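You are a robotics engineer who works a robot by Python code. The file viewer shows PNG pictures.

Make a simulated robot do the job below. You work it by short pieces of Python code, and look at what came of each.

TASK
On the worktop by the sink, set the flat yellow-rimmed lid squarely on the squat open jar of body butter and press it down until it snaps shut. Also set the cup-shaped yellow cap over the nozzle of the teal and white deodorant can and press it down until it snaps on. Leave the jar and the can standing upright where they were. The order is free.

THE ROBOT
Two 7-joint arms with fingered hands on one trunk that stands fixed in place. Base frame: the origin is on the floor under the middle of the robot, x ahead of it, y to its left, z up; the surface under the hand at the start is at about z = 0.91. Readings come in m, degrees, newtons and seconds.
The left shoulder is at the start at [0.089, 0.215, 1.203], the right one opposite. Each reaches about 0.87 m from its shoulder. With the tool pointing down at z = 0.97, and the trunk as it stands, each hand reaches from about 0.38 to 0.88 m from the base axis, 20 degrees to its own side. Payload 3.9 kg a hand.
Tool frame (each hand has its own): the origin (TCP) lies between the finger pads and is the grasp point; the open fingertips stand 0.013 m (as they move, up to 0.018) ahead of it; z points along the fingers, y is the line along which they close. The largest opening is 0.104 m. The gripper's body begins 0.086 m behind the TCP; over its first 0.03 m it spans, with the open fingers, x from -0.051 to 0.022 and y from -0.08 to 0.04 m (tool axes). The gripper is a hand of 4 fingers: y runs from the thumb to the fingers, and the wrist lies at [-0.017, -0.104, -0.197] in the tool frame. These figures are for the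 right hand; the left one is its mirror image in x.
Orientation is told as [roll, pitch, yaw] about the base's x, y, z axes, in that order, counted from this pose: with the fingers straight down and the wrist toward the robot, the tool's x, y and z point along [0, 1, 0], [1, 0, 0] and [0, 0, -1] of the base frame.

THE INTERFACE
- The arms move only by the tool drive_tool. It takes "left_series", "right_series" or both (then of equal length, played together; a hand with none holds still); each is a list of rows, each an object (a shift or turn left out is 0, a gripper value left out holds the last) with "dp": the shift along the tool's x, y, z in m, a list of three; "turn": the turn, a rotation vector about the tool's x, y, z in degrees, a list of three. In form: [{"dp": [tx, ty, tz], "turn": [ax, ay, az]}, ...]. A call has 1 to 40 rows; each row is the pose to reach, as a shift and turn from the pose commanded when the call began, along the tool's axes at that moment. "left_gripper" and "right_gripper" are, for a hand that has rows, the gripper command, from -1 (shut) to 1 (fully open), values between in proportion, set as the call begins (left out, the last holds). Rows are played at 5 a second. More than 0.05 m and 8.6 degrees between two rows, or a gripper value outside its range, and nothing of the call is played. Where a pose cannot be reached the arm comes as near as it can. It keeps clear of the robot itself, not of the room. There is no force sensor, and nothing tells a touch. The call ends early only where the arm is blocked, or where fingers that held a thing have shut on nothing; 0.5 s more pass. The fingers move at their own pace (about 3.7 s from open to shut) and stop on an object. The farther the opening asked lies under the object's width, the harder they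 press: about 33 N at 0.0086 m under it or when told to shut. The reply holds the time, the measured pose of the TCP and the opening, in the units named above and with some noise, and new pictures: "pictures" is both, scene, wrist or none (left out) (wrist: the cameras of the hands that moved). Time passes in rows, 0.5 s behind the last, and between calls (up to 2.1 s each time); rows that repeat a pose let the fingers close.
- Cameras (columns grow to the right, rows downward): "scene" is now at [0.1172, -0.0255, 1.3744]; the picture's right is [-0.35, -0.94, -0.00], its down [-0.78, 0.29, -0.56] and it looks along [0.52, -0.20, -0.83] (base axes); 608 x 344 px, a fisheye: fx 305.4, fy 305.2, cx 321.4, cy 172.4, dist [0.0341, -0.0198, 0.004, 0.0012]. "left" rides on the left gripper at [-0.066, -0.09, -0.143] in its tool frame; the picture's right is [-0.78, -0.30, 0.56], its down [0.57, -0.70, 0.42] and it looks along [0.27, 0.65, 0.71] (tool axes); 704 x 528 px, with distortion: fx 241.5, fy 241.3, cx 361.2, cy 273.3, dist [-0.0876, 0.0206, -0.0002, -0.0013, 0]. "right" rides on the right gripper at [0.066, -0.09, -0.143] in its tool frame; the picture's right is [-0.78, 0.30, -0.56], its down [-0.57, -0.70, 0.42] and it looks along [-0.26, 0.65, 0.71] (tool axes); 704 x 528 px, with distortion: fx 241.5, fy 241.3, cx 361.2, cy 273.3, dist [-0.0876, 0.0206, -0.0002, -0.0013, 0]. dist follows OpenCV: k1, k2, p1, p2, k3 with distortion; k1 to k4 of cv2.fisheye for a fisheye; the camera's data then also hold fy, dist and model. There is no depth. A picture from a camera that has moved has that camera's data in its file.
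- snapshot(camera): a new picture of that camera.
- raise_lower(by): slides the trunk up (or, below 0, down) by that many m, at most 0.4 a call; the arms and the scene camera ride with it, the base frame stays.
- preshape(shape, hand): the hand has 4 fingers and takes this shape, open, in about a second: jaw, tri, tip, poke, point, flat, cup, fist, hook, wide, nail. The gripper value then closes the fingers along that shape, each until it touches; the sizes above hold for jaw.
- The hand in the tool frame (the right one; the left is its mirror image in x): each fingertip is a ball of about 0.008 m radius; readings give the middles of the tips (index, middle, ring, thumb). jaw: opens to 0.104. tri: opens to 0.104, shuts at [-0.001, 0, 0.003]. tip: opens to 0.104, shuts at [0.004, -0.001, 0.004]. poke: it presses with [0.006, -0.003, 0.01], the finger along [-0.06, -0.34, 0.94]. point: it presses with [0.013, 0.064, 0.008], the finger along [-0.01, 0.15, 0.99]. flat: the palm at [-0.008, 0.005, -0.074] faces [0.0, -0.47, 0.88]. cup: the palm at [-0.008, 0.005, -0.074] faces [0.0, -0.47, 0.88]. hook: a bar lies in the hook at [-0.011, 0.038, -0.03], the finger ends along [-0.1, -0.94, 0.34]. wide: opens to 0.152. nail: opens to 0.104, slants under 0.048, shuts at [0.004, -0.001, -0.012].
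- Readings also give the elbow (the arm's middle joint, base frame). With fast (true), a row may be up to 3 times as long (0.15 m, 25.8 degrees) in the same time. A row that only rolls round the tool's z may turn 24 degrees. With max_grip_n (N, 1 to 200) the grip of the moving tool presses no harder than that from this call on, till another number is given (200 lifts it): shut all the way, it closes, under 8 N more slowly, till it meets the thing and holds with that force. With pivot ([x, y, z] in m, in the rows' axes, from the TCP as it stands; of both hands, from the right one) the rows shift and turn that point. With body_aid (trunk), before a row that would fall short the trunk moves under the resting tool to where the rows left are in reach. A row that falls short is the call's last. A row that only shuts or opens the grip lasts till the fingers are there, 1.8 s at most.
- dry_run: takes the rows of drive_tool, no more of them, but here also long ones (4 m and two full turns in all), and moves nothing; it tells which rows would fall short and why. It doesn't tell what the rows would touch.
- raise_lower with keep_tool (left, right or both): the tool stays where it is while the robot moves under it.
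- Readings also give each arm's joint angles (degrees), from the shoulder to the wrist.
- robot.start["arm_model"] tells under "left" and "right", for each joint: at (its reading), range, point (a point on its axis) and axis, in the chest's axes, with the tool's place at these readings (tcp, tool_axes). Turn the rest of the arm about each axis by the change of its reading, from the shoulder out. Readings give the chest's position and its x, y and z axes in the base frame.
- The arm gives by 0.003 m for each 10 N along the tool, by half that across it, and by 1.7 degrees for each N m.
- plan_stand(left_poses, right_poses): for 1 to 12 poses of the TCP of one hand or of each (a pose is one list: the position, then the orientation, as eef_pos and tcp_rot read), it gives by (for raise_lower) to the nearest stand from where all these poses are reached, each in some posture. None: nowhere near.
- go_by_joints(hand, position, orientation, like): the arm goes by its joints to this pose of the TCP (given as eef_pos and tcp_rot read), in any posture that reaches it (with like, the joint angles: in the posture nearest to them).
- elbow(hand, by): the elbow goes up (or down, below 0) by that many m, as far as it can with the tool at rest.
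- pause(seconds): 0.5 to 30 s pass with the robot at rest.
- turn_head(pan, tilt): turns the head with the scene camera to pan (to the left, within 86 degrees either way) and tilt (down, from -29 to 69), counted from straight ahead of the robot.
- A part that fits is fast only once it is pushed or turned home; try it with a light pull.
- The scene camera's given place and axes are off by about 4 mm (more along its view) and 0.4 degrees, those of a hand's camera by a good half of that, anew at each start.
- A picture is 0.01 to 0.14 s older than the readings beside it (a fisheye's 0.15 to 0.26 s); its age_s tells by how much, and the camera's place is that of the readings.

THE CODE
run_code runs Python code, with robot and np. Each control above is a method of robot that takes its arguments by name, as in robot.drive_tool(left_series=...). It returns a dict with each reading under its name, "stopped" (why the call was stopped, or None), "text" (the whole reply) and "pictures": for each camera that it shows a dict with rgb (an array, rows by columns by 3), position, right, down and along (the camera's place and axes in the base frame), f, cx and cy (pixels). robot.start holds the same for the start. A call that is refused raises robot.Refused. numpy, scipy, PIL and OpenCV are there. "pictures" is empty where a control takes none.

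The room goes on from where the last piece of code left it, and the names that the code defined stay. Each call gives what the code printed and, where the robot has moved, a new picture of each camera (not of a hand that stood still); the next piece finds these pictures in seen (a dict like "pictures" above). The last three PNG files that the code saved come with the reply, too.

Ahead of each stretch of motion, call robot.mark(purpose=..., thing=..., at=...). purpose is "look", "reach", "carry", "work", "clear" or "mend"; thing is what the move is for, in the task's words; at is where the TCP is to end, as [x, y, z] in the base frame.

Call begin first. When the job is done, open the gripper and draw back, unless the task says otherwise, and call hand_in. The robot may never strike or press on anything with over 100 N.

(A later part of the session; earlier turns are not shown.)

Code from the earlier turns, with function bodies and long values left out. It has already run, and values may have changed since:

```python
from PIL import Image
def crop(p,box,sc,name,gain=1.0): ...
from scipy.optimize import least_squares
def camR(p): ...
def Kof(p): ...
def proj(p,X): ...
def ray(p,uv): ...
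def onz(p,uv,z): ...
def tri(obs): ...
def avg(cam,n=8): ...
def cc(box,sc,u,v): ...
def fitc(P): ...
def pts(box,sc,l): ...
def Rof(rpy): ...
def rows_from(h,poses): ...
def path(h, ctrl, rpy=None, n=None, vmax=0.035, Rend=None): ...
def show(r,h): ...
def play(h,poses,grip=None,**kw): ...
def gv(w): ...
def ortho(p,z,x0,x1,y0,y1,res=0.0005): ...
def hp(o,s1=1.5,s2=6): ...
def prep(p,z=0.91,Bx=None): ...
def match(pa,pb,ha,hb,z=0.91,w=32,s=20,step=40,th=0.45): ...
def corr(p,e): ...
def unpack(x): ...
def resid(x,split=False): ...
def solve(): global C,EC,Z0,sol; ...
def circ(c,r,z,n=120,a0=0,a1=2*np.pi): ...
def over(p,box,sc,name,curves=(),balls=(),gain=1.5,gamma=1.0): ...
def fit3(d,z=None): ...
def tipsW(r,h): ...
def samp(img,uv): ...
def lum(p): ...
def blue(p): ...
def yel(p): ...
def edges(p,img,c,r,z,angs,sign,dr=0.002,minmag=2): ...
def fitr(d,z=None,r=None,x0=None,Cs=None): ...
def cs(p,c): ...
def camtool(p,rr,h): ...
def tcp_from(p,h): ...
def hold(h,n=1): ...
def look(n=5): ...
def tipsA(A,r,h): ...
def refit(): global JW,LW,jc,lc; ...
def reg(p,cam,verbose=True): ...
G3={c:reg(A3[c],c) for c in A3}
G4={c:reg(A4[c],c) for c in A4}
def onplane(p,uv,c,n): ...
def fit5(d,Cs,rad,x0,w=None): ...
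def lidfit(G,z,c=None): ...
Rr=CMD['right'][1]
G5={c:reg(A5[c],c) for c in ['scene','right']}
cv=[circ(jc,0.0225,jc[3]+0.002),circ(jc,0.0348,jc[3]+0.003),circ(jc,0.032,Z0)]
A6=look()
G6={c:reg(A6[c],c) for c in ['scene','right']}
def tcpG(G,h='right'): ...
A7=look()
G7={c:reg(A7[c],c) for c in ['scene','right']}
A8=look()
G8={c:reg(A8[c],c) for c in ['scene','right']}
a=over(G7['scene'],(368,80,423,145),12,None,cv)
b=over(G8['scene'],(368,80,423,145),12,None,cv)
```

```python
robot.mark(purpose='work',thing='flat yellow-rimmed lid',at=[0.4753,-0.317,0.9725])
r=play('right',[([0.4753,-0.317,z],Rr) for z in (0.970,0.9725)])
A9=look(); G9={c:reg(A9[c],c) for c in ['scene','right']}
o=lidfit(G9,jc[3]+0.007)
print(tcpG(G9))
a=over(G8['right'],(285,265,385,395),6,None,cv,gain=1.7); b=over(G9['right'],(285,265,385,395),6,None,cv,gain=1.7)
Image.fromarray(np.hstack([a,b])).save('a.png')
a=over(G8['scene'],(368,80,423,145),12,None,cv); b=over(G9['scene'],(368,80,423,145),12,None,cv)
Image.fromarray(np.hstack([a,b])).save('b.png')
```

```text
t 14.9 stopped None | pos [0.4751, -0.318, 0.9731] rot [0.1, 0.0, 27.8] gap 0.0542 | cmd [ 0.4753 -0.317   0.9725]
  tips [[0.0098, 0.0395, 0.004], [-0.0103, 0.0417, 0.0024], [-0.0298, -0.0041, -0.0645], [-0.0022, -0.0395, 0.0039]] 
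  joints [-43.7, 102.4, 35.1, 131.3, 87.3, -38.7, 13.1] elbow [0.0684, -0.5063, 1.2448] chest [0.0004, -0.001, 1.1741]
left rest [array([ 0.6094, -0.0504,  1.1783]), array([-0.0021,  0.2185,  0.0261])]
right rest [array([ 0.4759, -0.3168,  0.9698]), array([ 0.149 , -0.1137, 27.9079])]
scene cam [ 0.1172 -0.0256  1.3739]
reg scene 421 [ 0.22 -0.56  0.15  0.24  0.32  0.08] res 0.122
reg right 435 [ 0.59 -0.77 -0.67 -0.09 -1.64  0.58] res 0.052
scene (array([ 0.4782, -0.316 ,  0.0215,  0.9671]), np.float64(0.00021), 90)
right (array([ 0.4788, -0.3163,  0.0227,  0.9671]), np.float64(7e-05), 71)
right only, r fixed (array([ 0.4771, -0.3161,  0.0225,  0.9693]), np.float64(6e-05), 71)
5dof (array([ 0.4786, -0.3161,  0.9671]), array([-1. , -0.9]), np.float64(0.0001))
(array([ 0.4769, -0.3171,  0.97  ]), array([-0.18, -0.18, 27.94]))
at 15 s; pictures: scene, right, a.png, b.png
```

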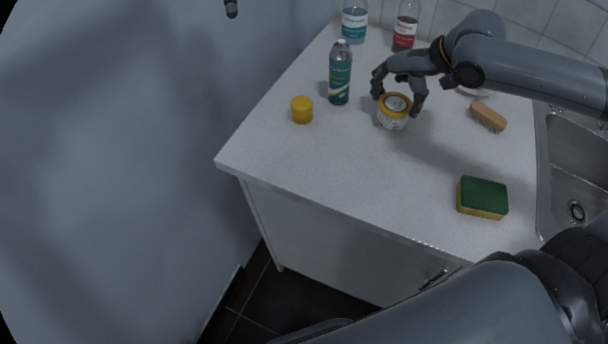

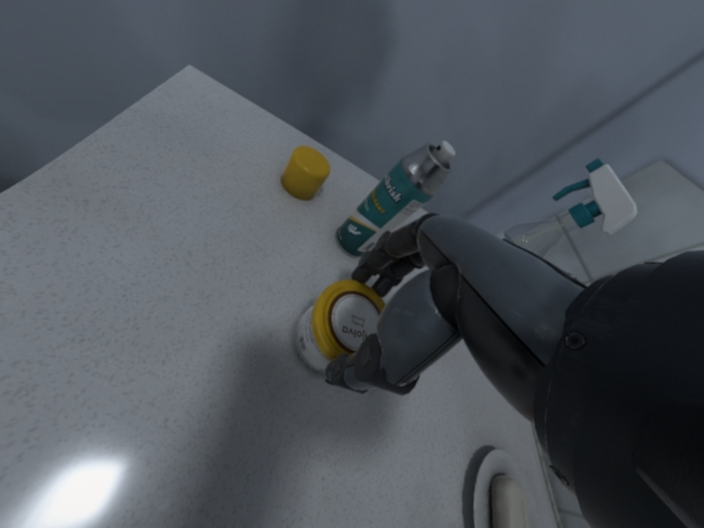

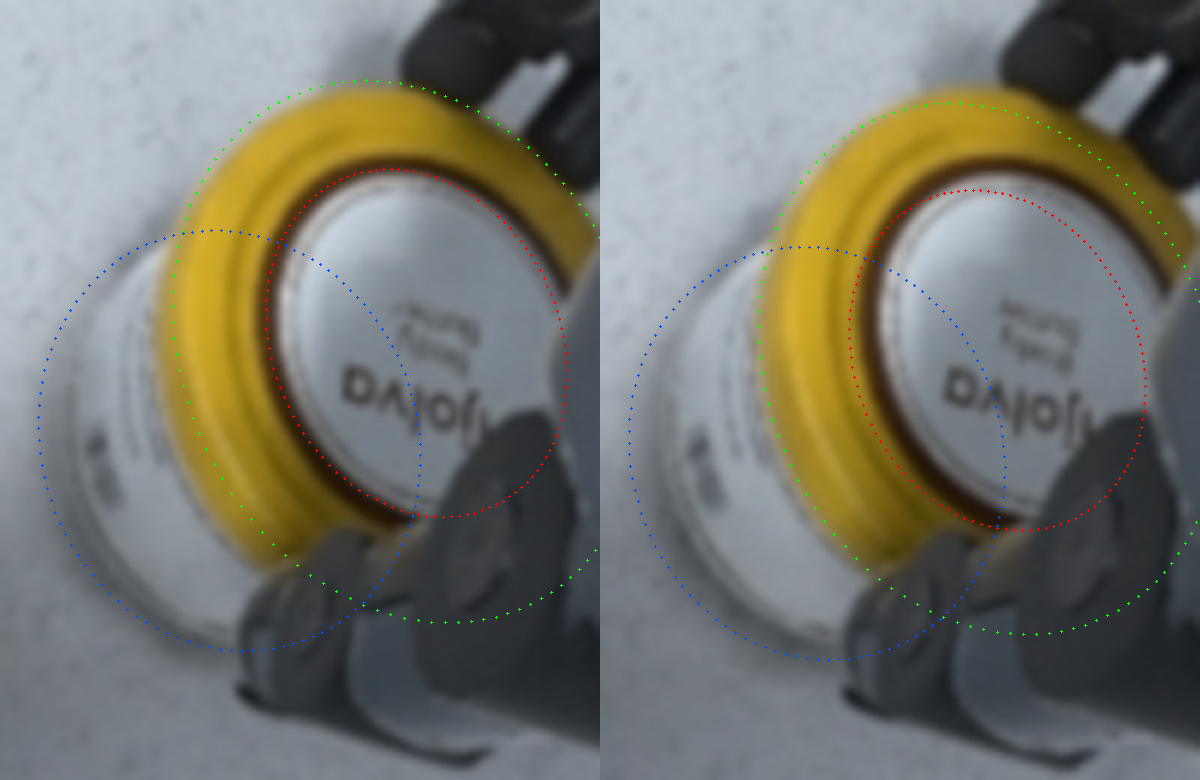

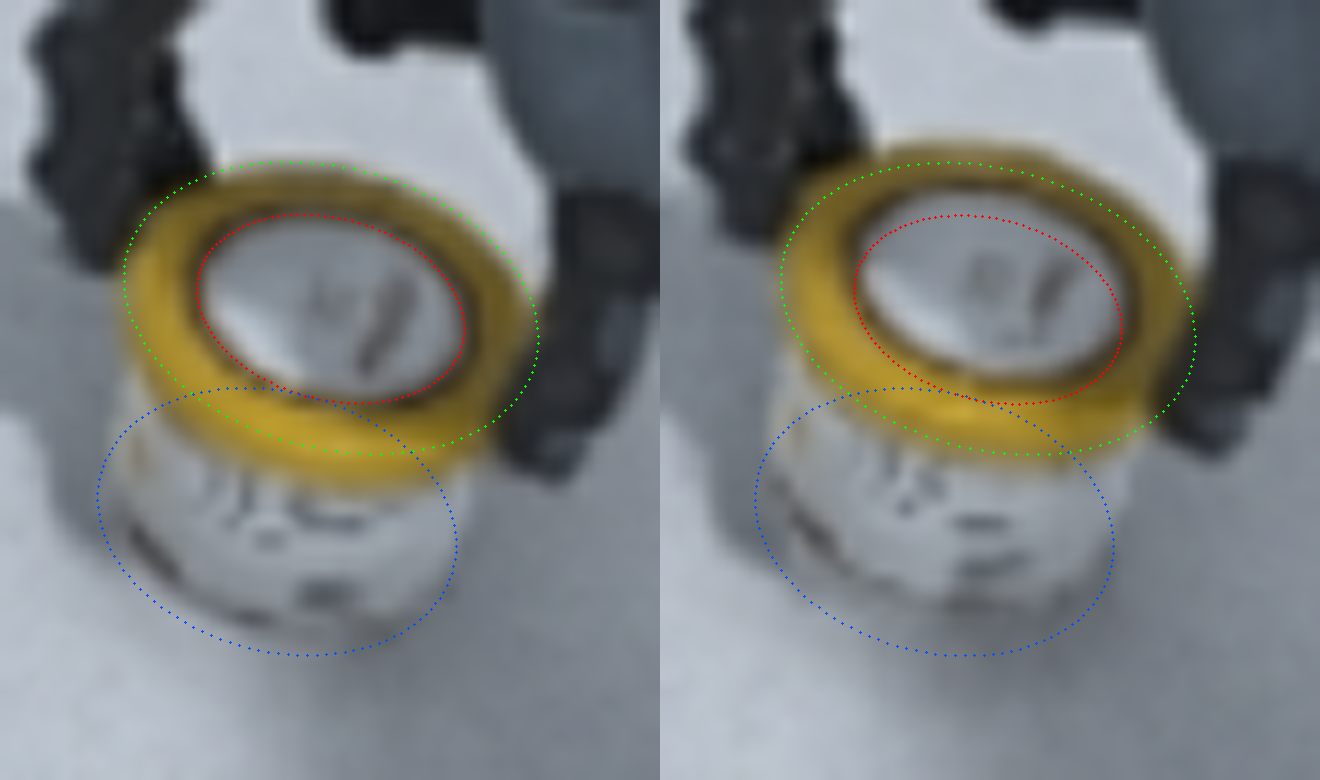

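```python
robot.mark(purpose='carry',thing='jar of body butter',at=[0.4748,-0.3168,0.9655])
r=play('right',[([0.4748,-0.3168,z],Rr) for z in (0.970,0.967,0.9655)])
robot.mark(purpose='clear',thing='flat yellow-rimmed lid',at=[0.49,-0.45,1.08])
r=play('right',hold('right'),grip=gv(0.088))
assert r['right_finger_gap']>0.078
r=play('right',path('right',[[0.4748,-0.3168,1.07],[0.49,-0.45,1.08]]))
A10=look(); G10={c:reg(A10[c],c) for c in A10}
o=lidfit(G10,jc[3]+0.0013)
```

```text
t 15.7 stopped None | pos [0.4748, -0.3172, 0.9644] rot [0.1, 0.0, 27.9] gap 0.0542 | cmd [ 0.4748 -0.3168  0.9655]
  tips [[0.0098, 0.0395, 0.004], [-0.0103, 0.0417, 0.0024], [-0.0298, -0.0041, -0.0645], [-0.0022, -0.0395, 0.0039]] 
  joints [-44.1, 102.9, 34.0, 131.3, 86.3, -37.3, 13.6] elbow [0.0693, -0.5069, 1.2458] chest [0.0006, -0.0011, 1.1741]
t 17.3 stopped None | pos [0.4745, -0.3171, 0.9649] rot [0.1, 0.0, 27.9] gap 0.0883 | cmd [ 0.4748 -0.3168  0.9655]
  tips [[0.0119, 0.0502, 0.0041], [-0.0107, 0.0519, 0.0037], [-0.03, -0.0068, -0.0527], [0.0001, -0.0534, 0.0028]] 
  joints [-44.1, 102.9, 34.1, 131.3, 86.3, -37.4, 13.6] elbow [0.0693, -0.5069, 1.2458] chest [0.0004, -0.001, 1.1741]
t 19.5 stopped None | pos [0.4894, -0.4509, 1.0817] rot [0.2, 0.0, 27.9] gap 0.0871 | cmd [ 0.49 -0.45  1.08]
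  tips [[0.0119, 0.0502, 0.0041], [-0.0107, 0.0519, 0.0037], [-0.03, -0.0068, -0.0527], [0.0001, -0.0534, 0.0028]] 
  joints [-36.8, 96.9, 47.8, 108.1, 112.0, -62.9, -15.6] elbow [0.0518, -0.5076, 1.2289] chest [0.0003, -0.0011, 1.1743]
left rest [array([ 0.6093, -0.0502,  1.1782]), array([-0.0046,  0.209 ,  0.043 ])]
right rest [array([ 0.4906, -0.4513,  1.08  ]), array([ 0.0734, -0.161 , 27.869 ])]
scene cam [ 0.1171 -0.0256  1.3741]
reg scene 487 [ 0.02 -0.56  0.23  0.26  0.05  0.07] res 0.135
reg left 345 [-1.1   0.55 -0.86 -0.62  0.22 -0.19] res 0.047
reg right 561 [-0.91 -1.31 -0.02 -0.58 -0.2   0.7 ] res 0.079
scene (array([ 0.4762, -0.3166,  0.0216,  0.9614]), np.float64(0.00027), 90)
right (array([ 0.4764, -0.3164,  0.0225,  0.9614]), np.float64(6e-05), 90)
right only, r fixed (array([ 0.4759, -0.317 ,  0.0225,  0.9628]), np.float64(6e-05), 90)
5dof (array([ 0.4763, -0.3166,  0.9617]), array([-0. , -0.7]), np.float64(9e-05))
at 19 s; pictures: scene, right
```

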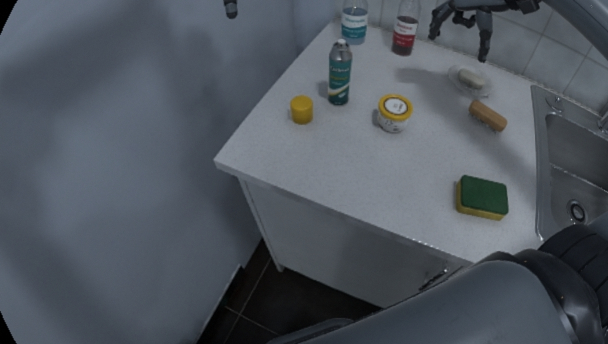

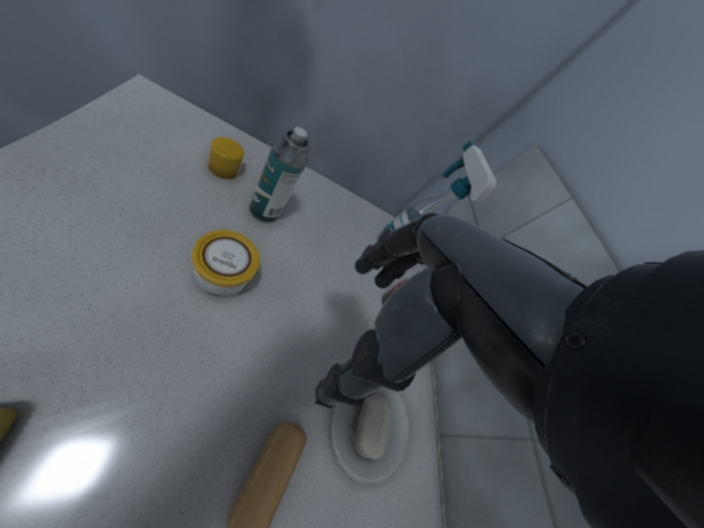

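```python
cn=np.array([0.5813,-0.239]); cp=np.array([0.5581,-0.1477])
cvc=[circ(cn,0.0225,Z0,60),circ(cn,0.0225,1.0277,60),circ(cn,0.0129,1.0527,50),circ(cn,0.016,1.0517,50),circ(cn,0.008,1.0635,30),circ(cp,0.0222,Z0,60),circ(cp,0.0222,0.9517,60)]
over(G4['right'],(270,135,460,270),7,'a.png',cvc,gain=1.7)
over(G3['right'],(490,160,590,250),11,'b.png',cvc,gain=1.7)
over(G10['left'],(505,245,650,395),7,'c.png',cvc,gain=1.5);
```

```text
at 19 s; pictures: a.png, b.png, c.png
```

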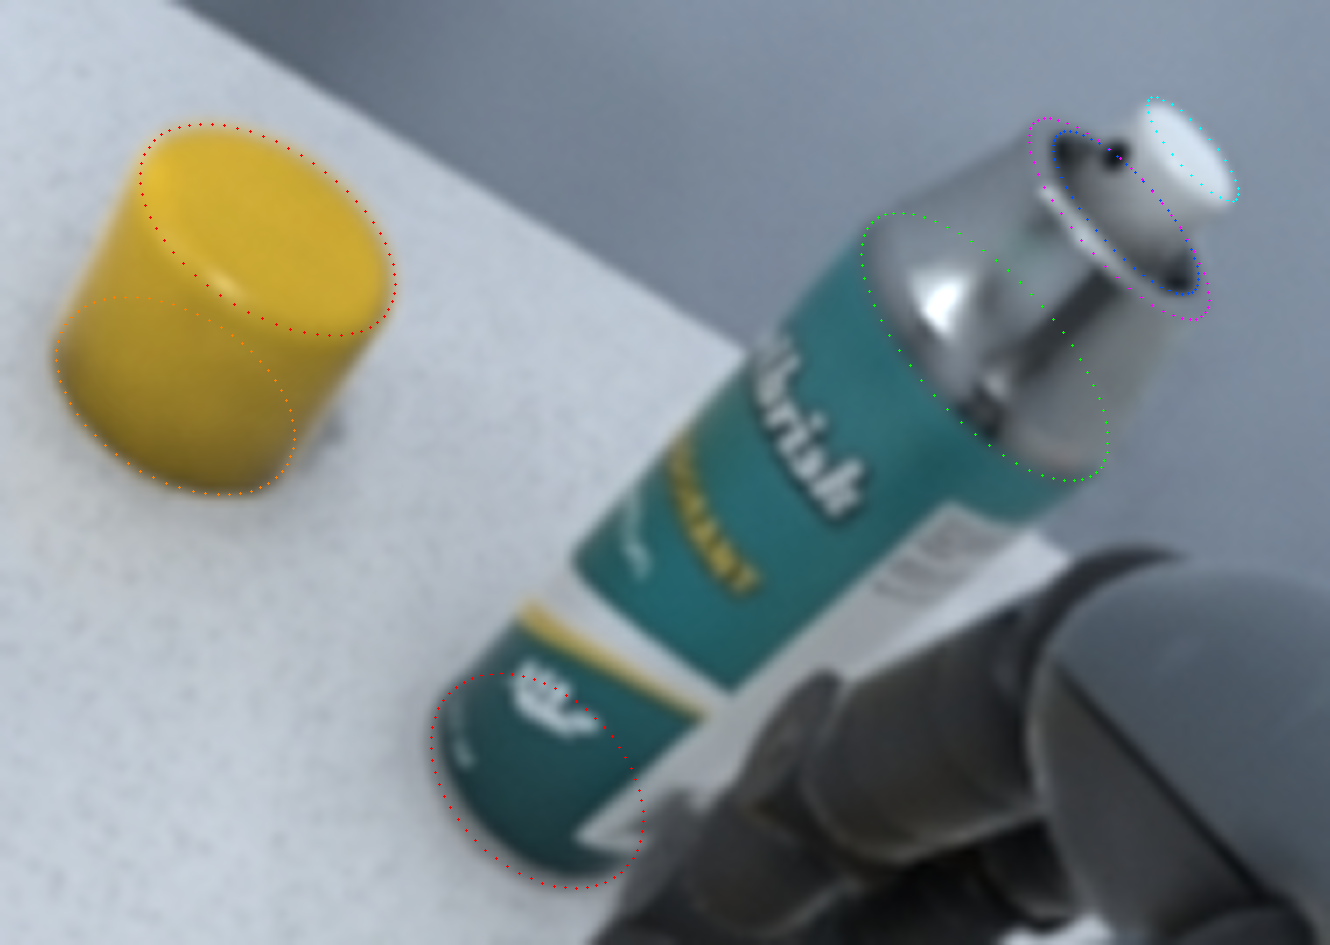

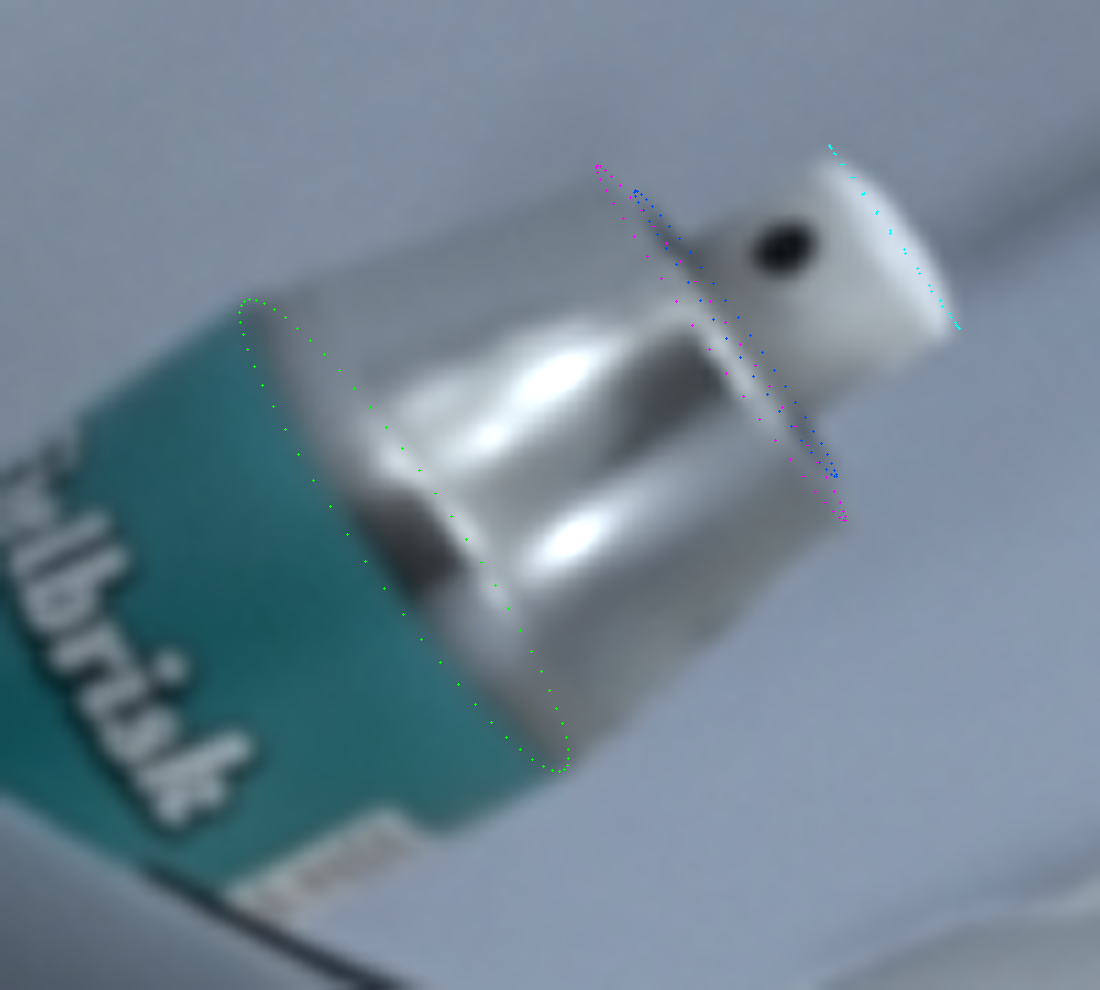

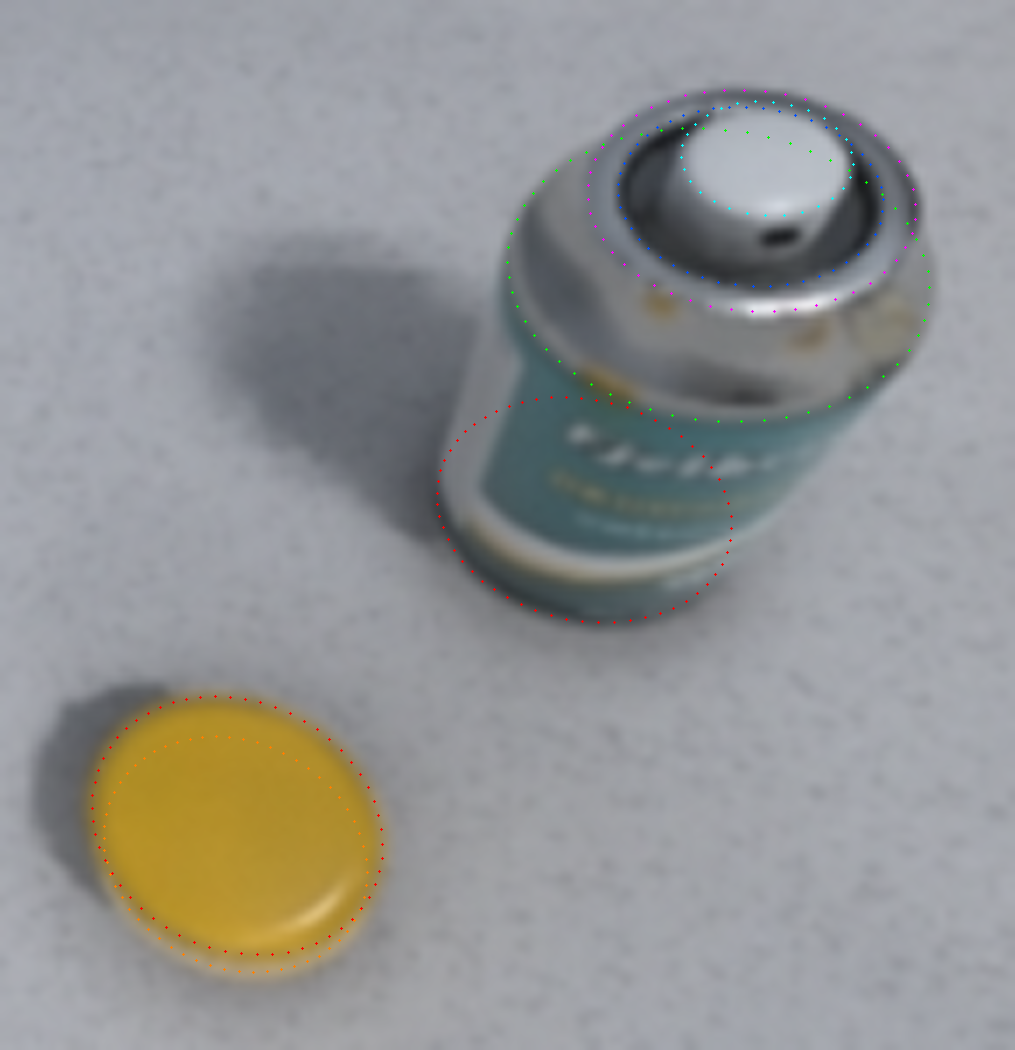

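```python
ps=path('left',[[0.560,-0.142,1.12],[0.5572,-0.1475,1.04],[0.5572,-0.1475,0.944]],rpy=[0,0,-15],n=13)
dr=robot.dry_run(left_series=rows_from('left',ps))['text']; print(dr)
assert 'every row' in dr
robot.mark(purpose='reach',thing='cup-shaped yellow cap',at=[0.5572,-0.1475,0.944])
r=robot.preshape(shape='tri',hand='left')
r=play('left',ps,grip=gv(0.072))
A11=look(); G11={c:reg(A11[c],c) for c in A11}
T=tipsW(r,'left'); print(T); bl_=[(T[i],0.0065) for i in (0,1,3)]
cvp=cvc[-2:]
over(G11['left'],(290,230,440,400),6,'a.png',cvp,bl_,gain=1.6)
over(G11['scene'],(265,70,340,145),12,'b.png',cvp,bl_)
over(G11['right'],(175,110,275,200),10,'c.png',cvp,bl_);
```

```text
every row is in reach
left fingertips at the last pose, as now bent (base frame): [[0.611, -0.174, 0.941], [0.618, -0.152, 0.94], [0.624, -0.129, 0.944], [0.499, -0.132, 0.943]]
t 23.4 stopped None | pos [0.5574, -0.1474, 0.9428] rot [-0.1, 0.1, -14.9] gap 0.0701 | cmd [ 0.5572 -0.1475  0.944 ]
  tips [[-0.0109, 0.0442, 0.0034], [0.0111, 0.0441, 0.0045], [0.0299, -0.0072, -0.054], [0.0004, -0.0437, 0.0028]] 
  joints [100.3, 24.9, -91.0, 79.3, -110.1, 58.8, -109.5] elbow [0.376, 0.2094, 1.252] chest [0.0004, -0.001, 1.1743]
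left rest [array([ 0.5562, -0.1482,  0.9435]), array([ -0.1229,   0.3716, -14.9313])]
right rest [array([ 0.4909, -0.4513,  1.0797]), array([-5.40000e-03, -1.38200e-01,  2.78533e+01])]
scene cam [ 0.1172 -0.0255  1.3741]
reg scene 422 [-0.1  -0.23  0.16 -0.04 -0.    0.08] res 0.138
reg left 222 [-2.1   0.92 -1.18 -0.18  0.31 -0.33] res 0.073
reg right 490 [-0.63 -0.94  0.   -0.66 -0.21  0.55] res 0.069
[[ 0.59730379 -0.16930295  0.93934189]
 [ 0.60286165 -0.14801834  0.93820367]
 [ 0.55824559 -0.11658718  0.99676022]
 [ 0.5152663  -0.13578023  0.94007558]]
at 23 s; pictures: scene, left, a.png, b.png, c.png
```

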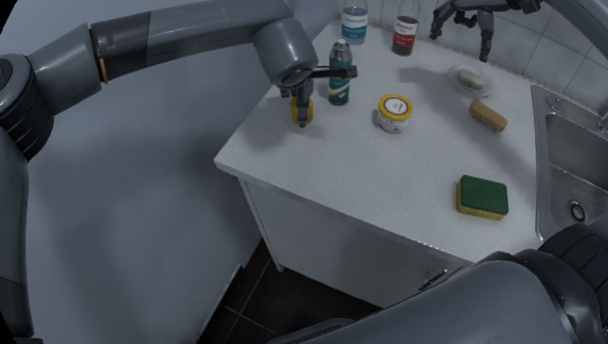

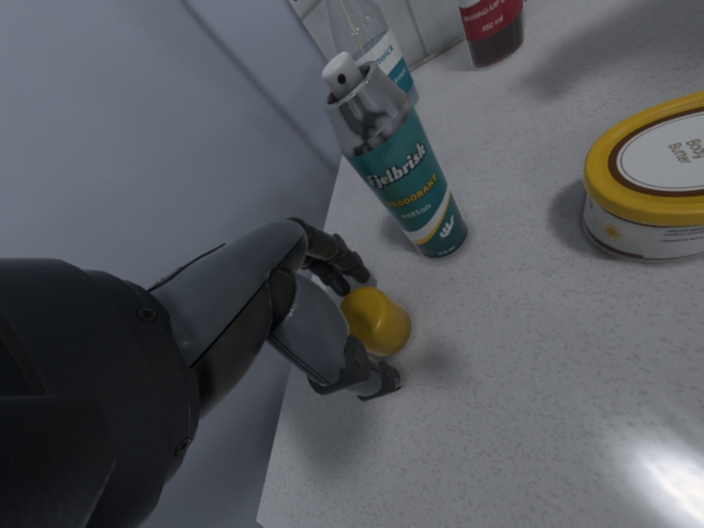

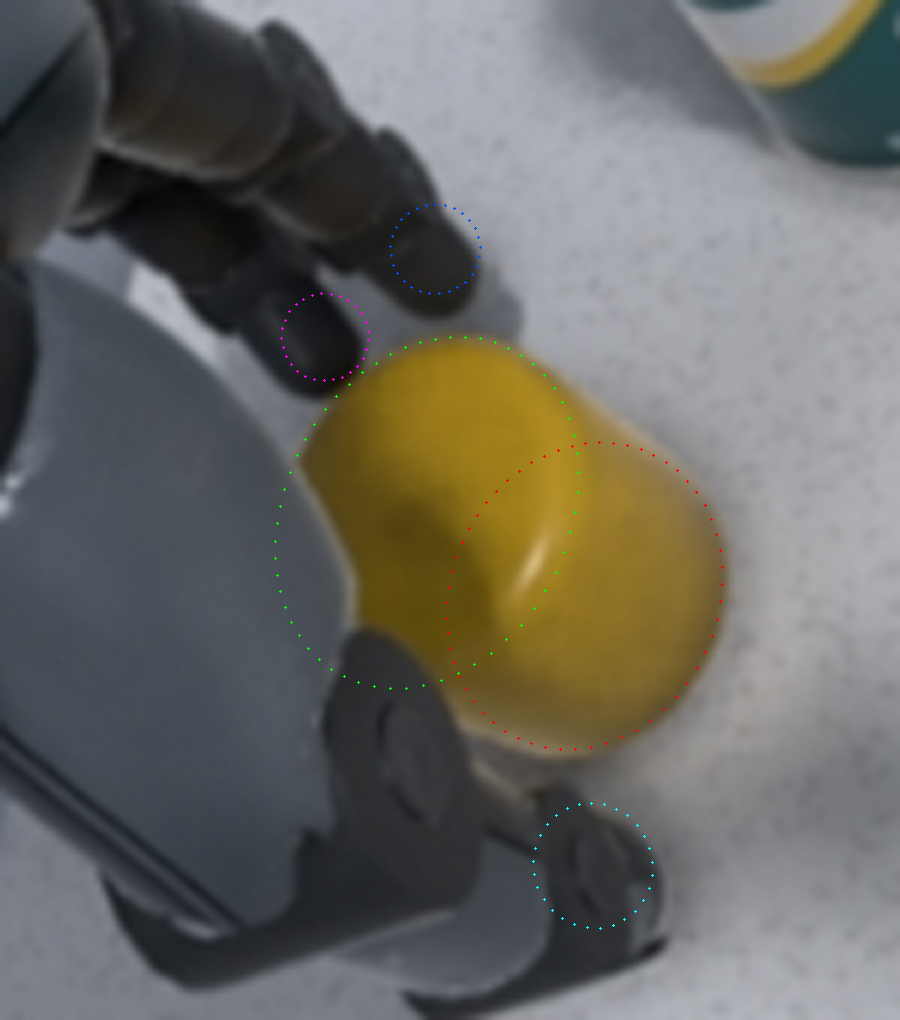

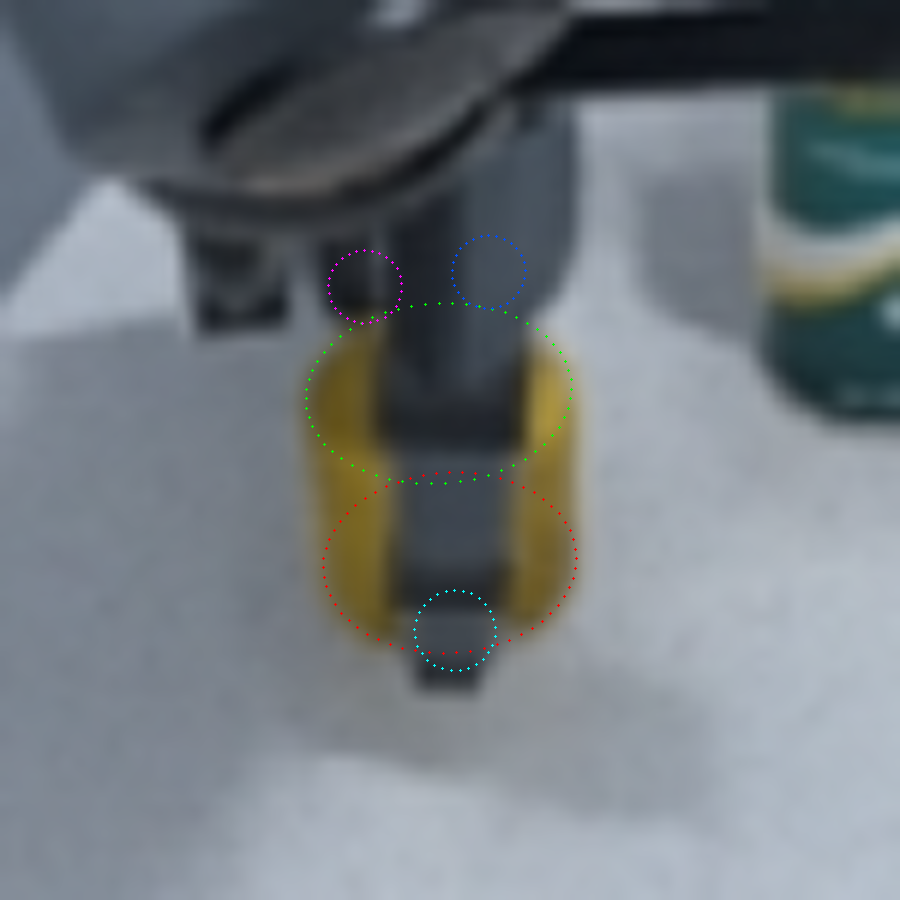

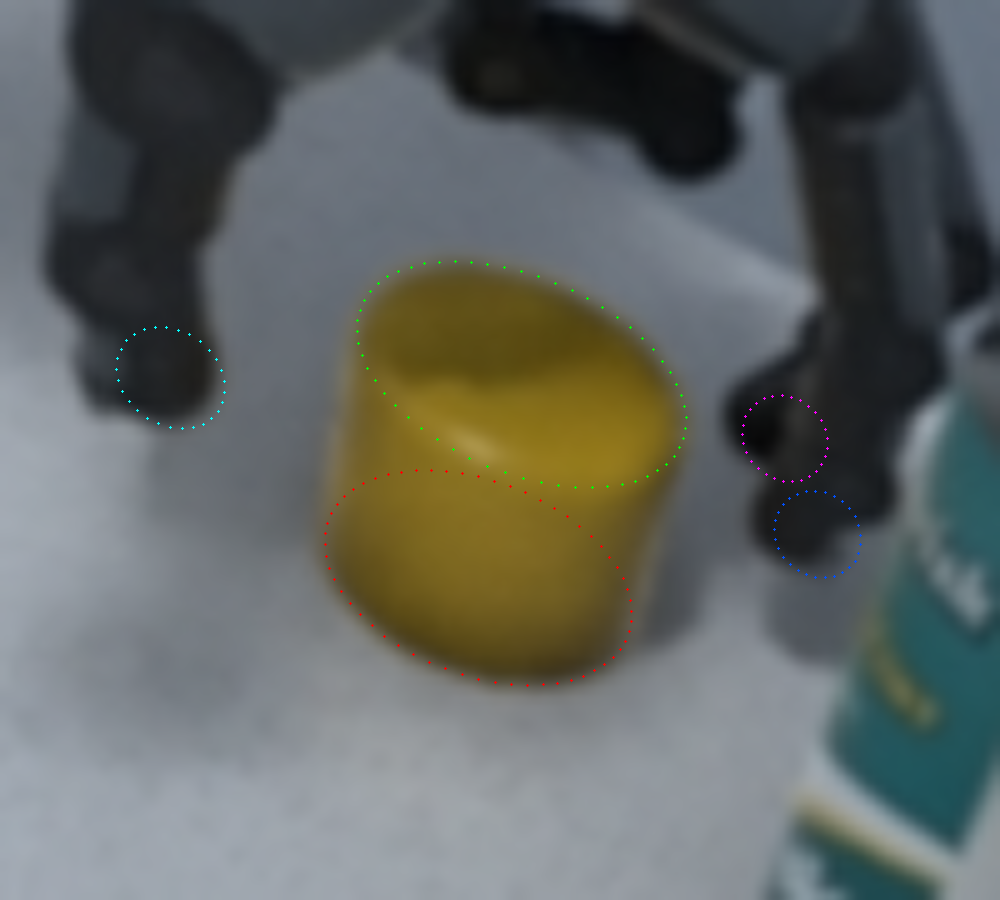

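```python
from scipy.spatial import ConvexHull
def cap_pts(q,rad=0.0225,h=0.0418,n=90):
    nz=np.r_[q[3:5],1]; nz=nz/np.linalg.norm(nz); e1=np.cross([0,1,0],nz); e1/=np.linalg.norm(e1); e2=np.cross(nz,e1)
    a=np.linspace(0,2*np.pi,n,endpoint=False); ring=np.outer(np.cos(a),e1)+np.outer(np.sin(a),e2)
    return np.vstack([q[:3]+ring*rr+nz*hh for rr,hh in ((rad,0),(rad,h-0.0025),(rad-0.0007,h-0.0007),(rad-0.0025,h))])
def sil_edges(p,q,w=5):
    uv=proj(p,cap_pts(q)); hl=ConvexHull(uv); P=uv[hl.vertices]; P=np.vstack([P,P[:1]])
    L=np.r_[0,np.cumsum(np.linalg.norm(np.diff(P,axis=0),axis=1))]; s=np.arange(0,L[-1],1.5)
    Q=np.c_[np.interp(s,L,P[:,0]),np.interp(s,L,P[:,1])]; T=np.roll(Q,-1,0)-np.roll(Q,1,0); N=np.c_[T[:,1],-T[:,0]]; N/=np.linalg.norm(N,axis=1,keepdims=True)
    ts=np.linspace(-w-2,w+2,int((2*w+4)*5)+1); U=(Q[:,None]+N[:,None]*ts[None,:,None]); a=p['rgb'].astype(np.float32)
    Y=samp(a[...,0]-a[...,2],U.reshape(-1,2)).reshape(len(Q),-1); Bl=samp(a[...,2],U.reshape(-1,2)).reshape(len(Q),-1); out=[]
    for u,y,b in zip(U,Y,Bl):
        g=-np.gradient(y); k=g.argmax()
        if k<10 or k>len(ts)-11: continue
        if y[k-10]>25 and y[k+10]<12 and b[k+10]>75: out.append(u[k])
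    return np.array(out).reshape(-1,2)
def sil_res(p,q,e,**k):
    hl=ConvexHull(proj(p,cap_pts(q,**k))); return (e@hl.equations[:,:2].T+hl.equations[:,2]).max(1)
CAPD=dict(rad=0.0225,h=0.0418)
def capfit(G,q0,dims=False,its=2):
    q=np.array(q0,float)
    for it in range(its):
        ed={k:sil_edges(G[k],q[:5],5 if it==0 else 2) for k in G}
        f=lambda x:np.concatenate([sil_res(G[k],x[:5],e,**(dict(rad=x[5],h=x[6]) if dims else CAPD)) for k,e in ed.items() if len(e)])
        x0=np.r_[q[:5],0.0225,0.0418] if dims else q
        s=least_squares(f,x0,loss='cauchy',f_scale=0.3,x_scale=[.001,.001,.001,.02,.02,.001,.001][:len(x0)]); q=s.x
    print('cap bottom',np.round(q[:3],4),'tilt',np.round(np.degrees(q[3:5]),1),np.round(q[5:],4),{k:len(e) for k,e in ed.items()},'res',np.round(np.median(np.abs(s.fun)),2))
    return q
q=capfit({**G11,'a':G4['right'],'b':G10['left'],'c':G10['scene'],'d':G3['right']},[*cp,Z0,0,0],dims=True); CAPD=dict(rad=q[5],h=q[6])
q11=capfit(G11,q[:5])
r=play('left',hold('left'),grip=-1,max_grip_n=30)
A12=look(); G12={c:reg(A12[c],c) for c in A12}
q12=capfit(G12,q11)
over(G12['left'],(290,230,440,400),6,'a.png',[cap_pts(q12,**CAPD)[:180]],gain=1.6)
over(G12['right'],(175,110,275,200),10,'c.png',[cap_pts(q12,**CAPD)[:180]]);
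```

```text
cap bottom [ 0.5575 -0.1479  0.9115] tilt [1.  0.5] [0.0224 0.0411] {'scene': 35, 'left': 52, 'right': 45, 'a': 104, 'b': 41, 'c': 58, 'd': 112} res 0.15
cap bottom [ 0.5576 -0.1483  0.9114] tilt [1.1 0.9] [] {'scene': 37, 'left': 53, 'right': 44} res 0.18
t 25.5 stopped None | pos [0.5574, -0.1478, 0.9433] rot [-0.1, 0.1, -14.9] gap 0.0354 | cmd [ 0.5572 -0.1475  0.944 ]
  tips [[-0.0093, 0.0271, 0.0045], [0.0108, 0.0273, 0.0036], [0.0301, -0.0068, -0.0593], [0.0009, -0.0278, 0.0031]] 
  joints [100.3, 24.9, -91.0, 79.3, -110.1, 58.8, -109.5] elbow [0.3783, 0.2134, 1.2472] chest [0.0004, -0.001, 1.1743]
left rest [array([ 0.5563, -0.1486,  0.944 ]), array([ -0.1474,   0.3384, -14.9203])]
right rest [array([ 0.4909, -0.4513,  1.0797]), array([-9.60000e-03, -1.39400e-01,  2.78575e+01])]
scene cam [ 0.1172 -0.0255  1.3741]
reg scene 417 [-0.04 -0.25  0.16  0.03 -0.05  0.09] res 0.124
reg left 245 [-1.91  0.85 -1.26 -0.53  0.65 -0.14] res 0.067
reg right 511 [-0.62 -1.06 -0.13 -0.53 -0.18  0.54] res 0.07
cap bottom [ 0.5551 -0.1463  0.9116] tilt [4.1 0.8] [] {'scene': 43, 'left': 47, 'right': 41} res 0.16
at 26 s; pictures: scene, left, a.png, c.png
```

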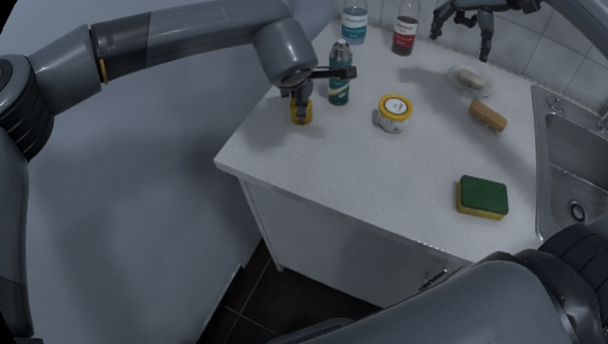

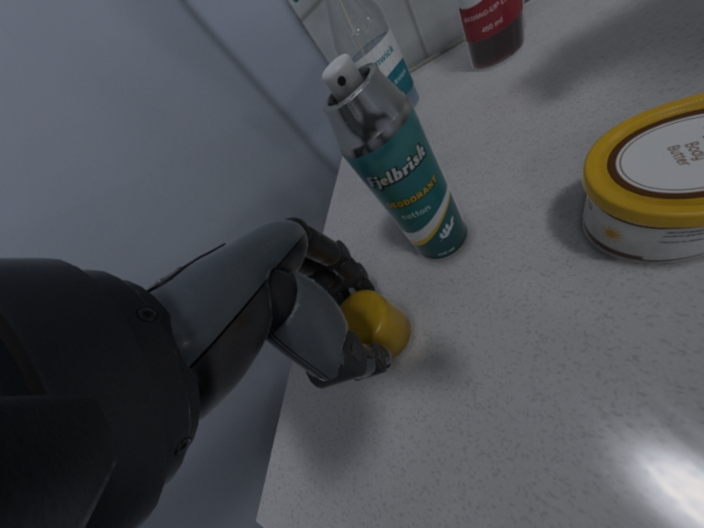

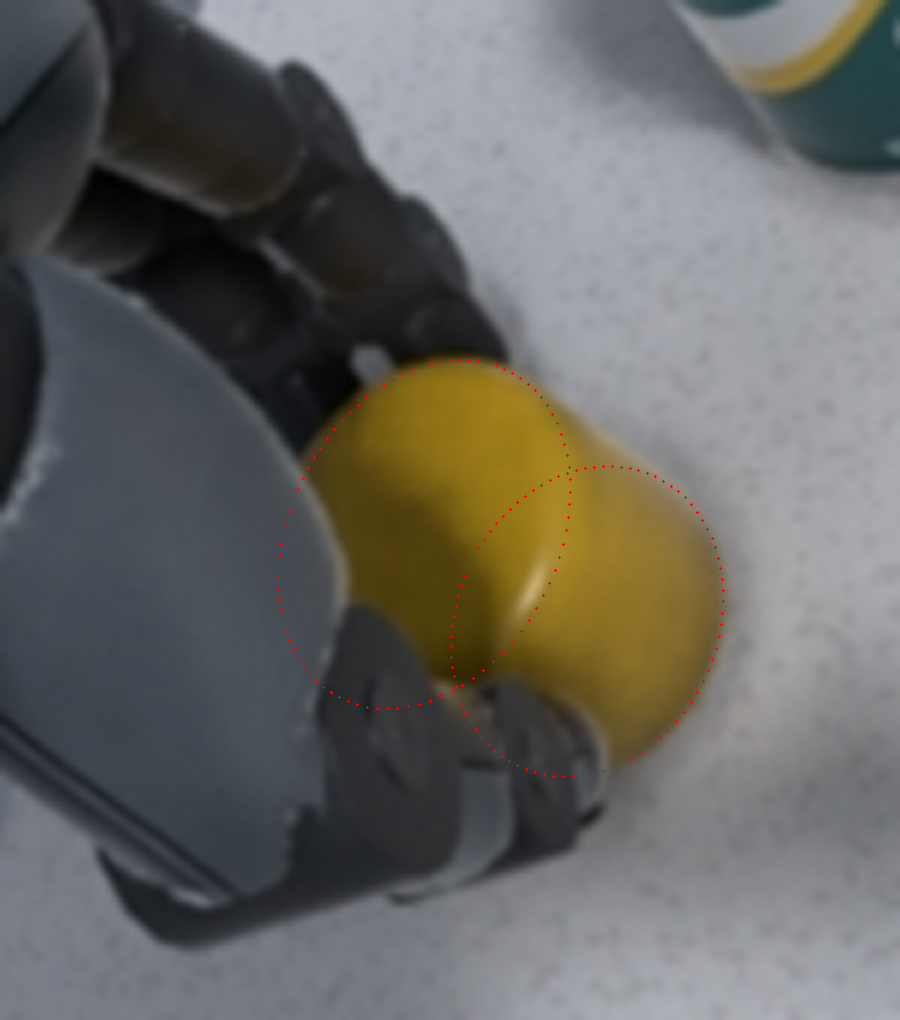

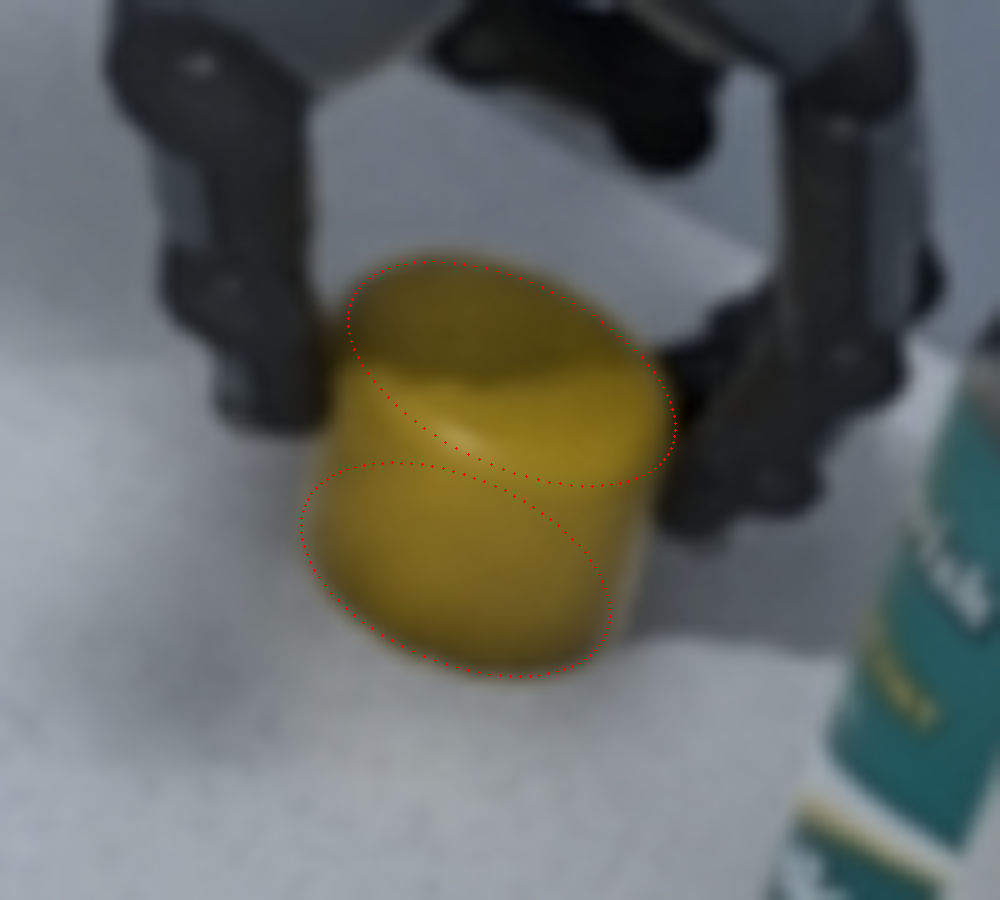

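```python
tg=[0.5821,-0.2404,1.105]
ps=path('left',[[0.5572,-0.1475,1.12],[0.5572,-0.1475,1.135],[tg[0],tg[1],1.145],tg],n=14)
clr=[]
for p,_ in ps:
    b=p+np.array([-0.0007,0.0014,-0.033]); dd=np.hypot(*(b[:2]-cn)); clr.append(max(dd-0.045,b[2]-1.0645))
print(np.round(clr,3)); assert min(clr)>0.006
robot.mark(purpose='carry',thing='cup-shaped yellow cap',at=[tg[0],tg[1],1.064])
r=play('left',ps)
A13=look(); G13={c:reg(A13[c],c) for c in A13}
q13=capfit(G13,[0.5814,-0.239,1.072,0,0])
def capview(G,q):
    cu=[cap_pts(q,**CAPD)[:180],circ(cn,0.0225,1.0277,60),circ(cn,0.0225,Z0,60)]
    over(G['left'],(320,260,470,410),7,'a.png',cu,gain=1.6)
    over(G['scene'],(300,0,385,110),9,'b.png',cu)
    over(G['right'],(240,70,360,225),7,'c.png',cu)
capview(G13,q13)
```

```text
[0.051 0.051 0.051 0.051 0.05  0.049 0.045 0.036 0.024 0.032 0.029 0.021
 0.011 0.008]
t 28.7 stopped None | pos [0.5821, -0.2404, 1.1038] rot [0.0, 0.0, -14.9] gap 0.0354 | cmd [ 0.5821 -0.2404  1.105 ]
  tips [[-0.0093, 0.0271, 0.0045], [0.0105, 0.0255, 0.0038], [0.0298, -0.0053, -0.0642], [0.0008, -0.0281, 0.0031]] 
  joints [113.0, 9.3, -80.4, 47.7, -95.8, 69.7, -129.2] elbow [0.3476, 0.1138, 1.2921] chest [0.0004, -0.0011, 1.1743]
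left rest [array([ 0.5822, -0.2421,  1.1041]), array([ -0.0616,   0.2684, -14.9041])]
right rest [array([ 0.491 , -0.4514,  1.0796]), array([-3.10000e-03, -1.34400e-01,  2.78612e+01])]
scene cam [ 0.1173 -0.0256  1.3741]
reg scene 491 [ 0.27 -0.29  0.14  0.06  0.17 -0.08] res 0.144
reg left 346 [-1.48  1.25 -1.04 -0.18  0.69 -0.8 ] res 0.078
reg right 584 [-0.76 -0.82 -0.12 -0.7  -0.41  0.52] res 0.08
cap bottom [ 0.5803 -0.2401  1.0725] tilt [1.3 0.3] [] {'scene': 42, 'left': 48, 'right': 53} res 0.25
at 29 s; pictures: scene, left, a.png, b.png, c.png
```

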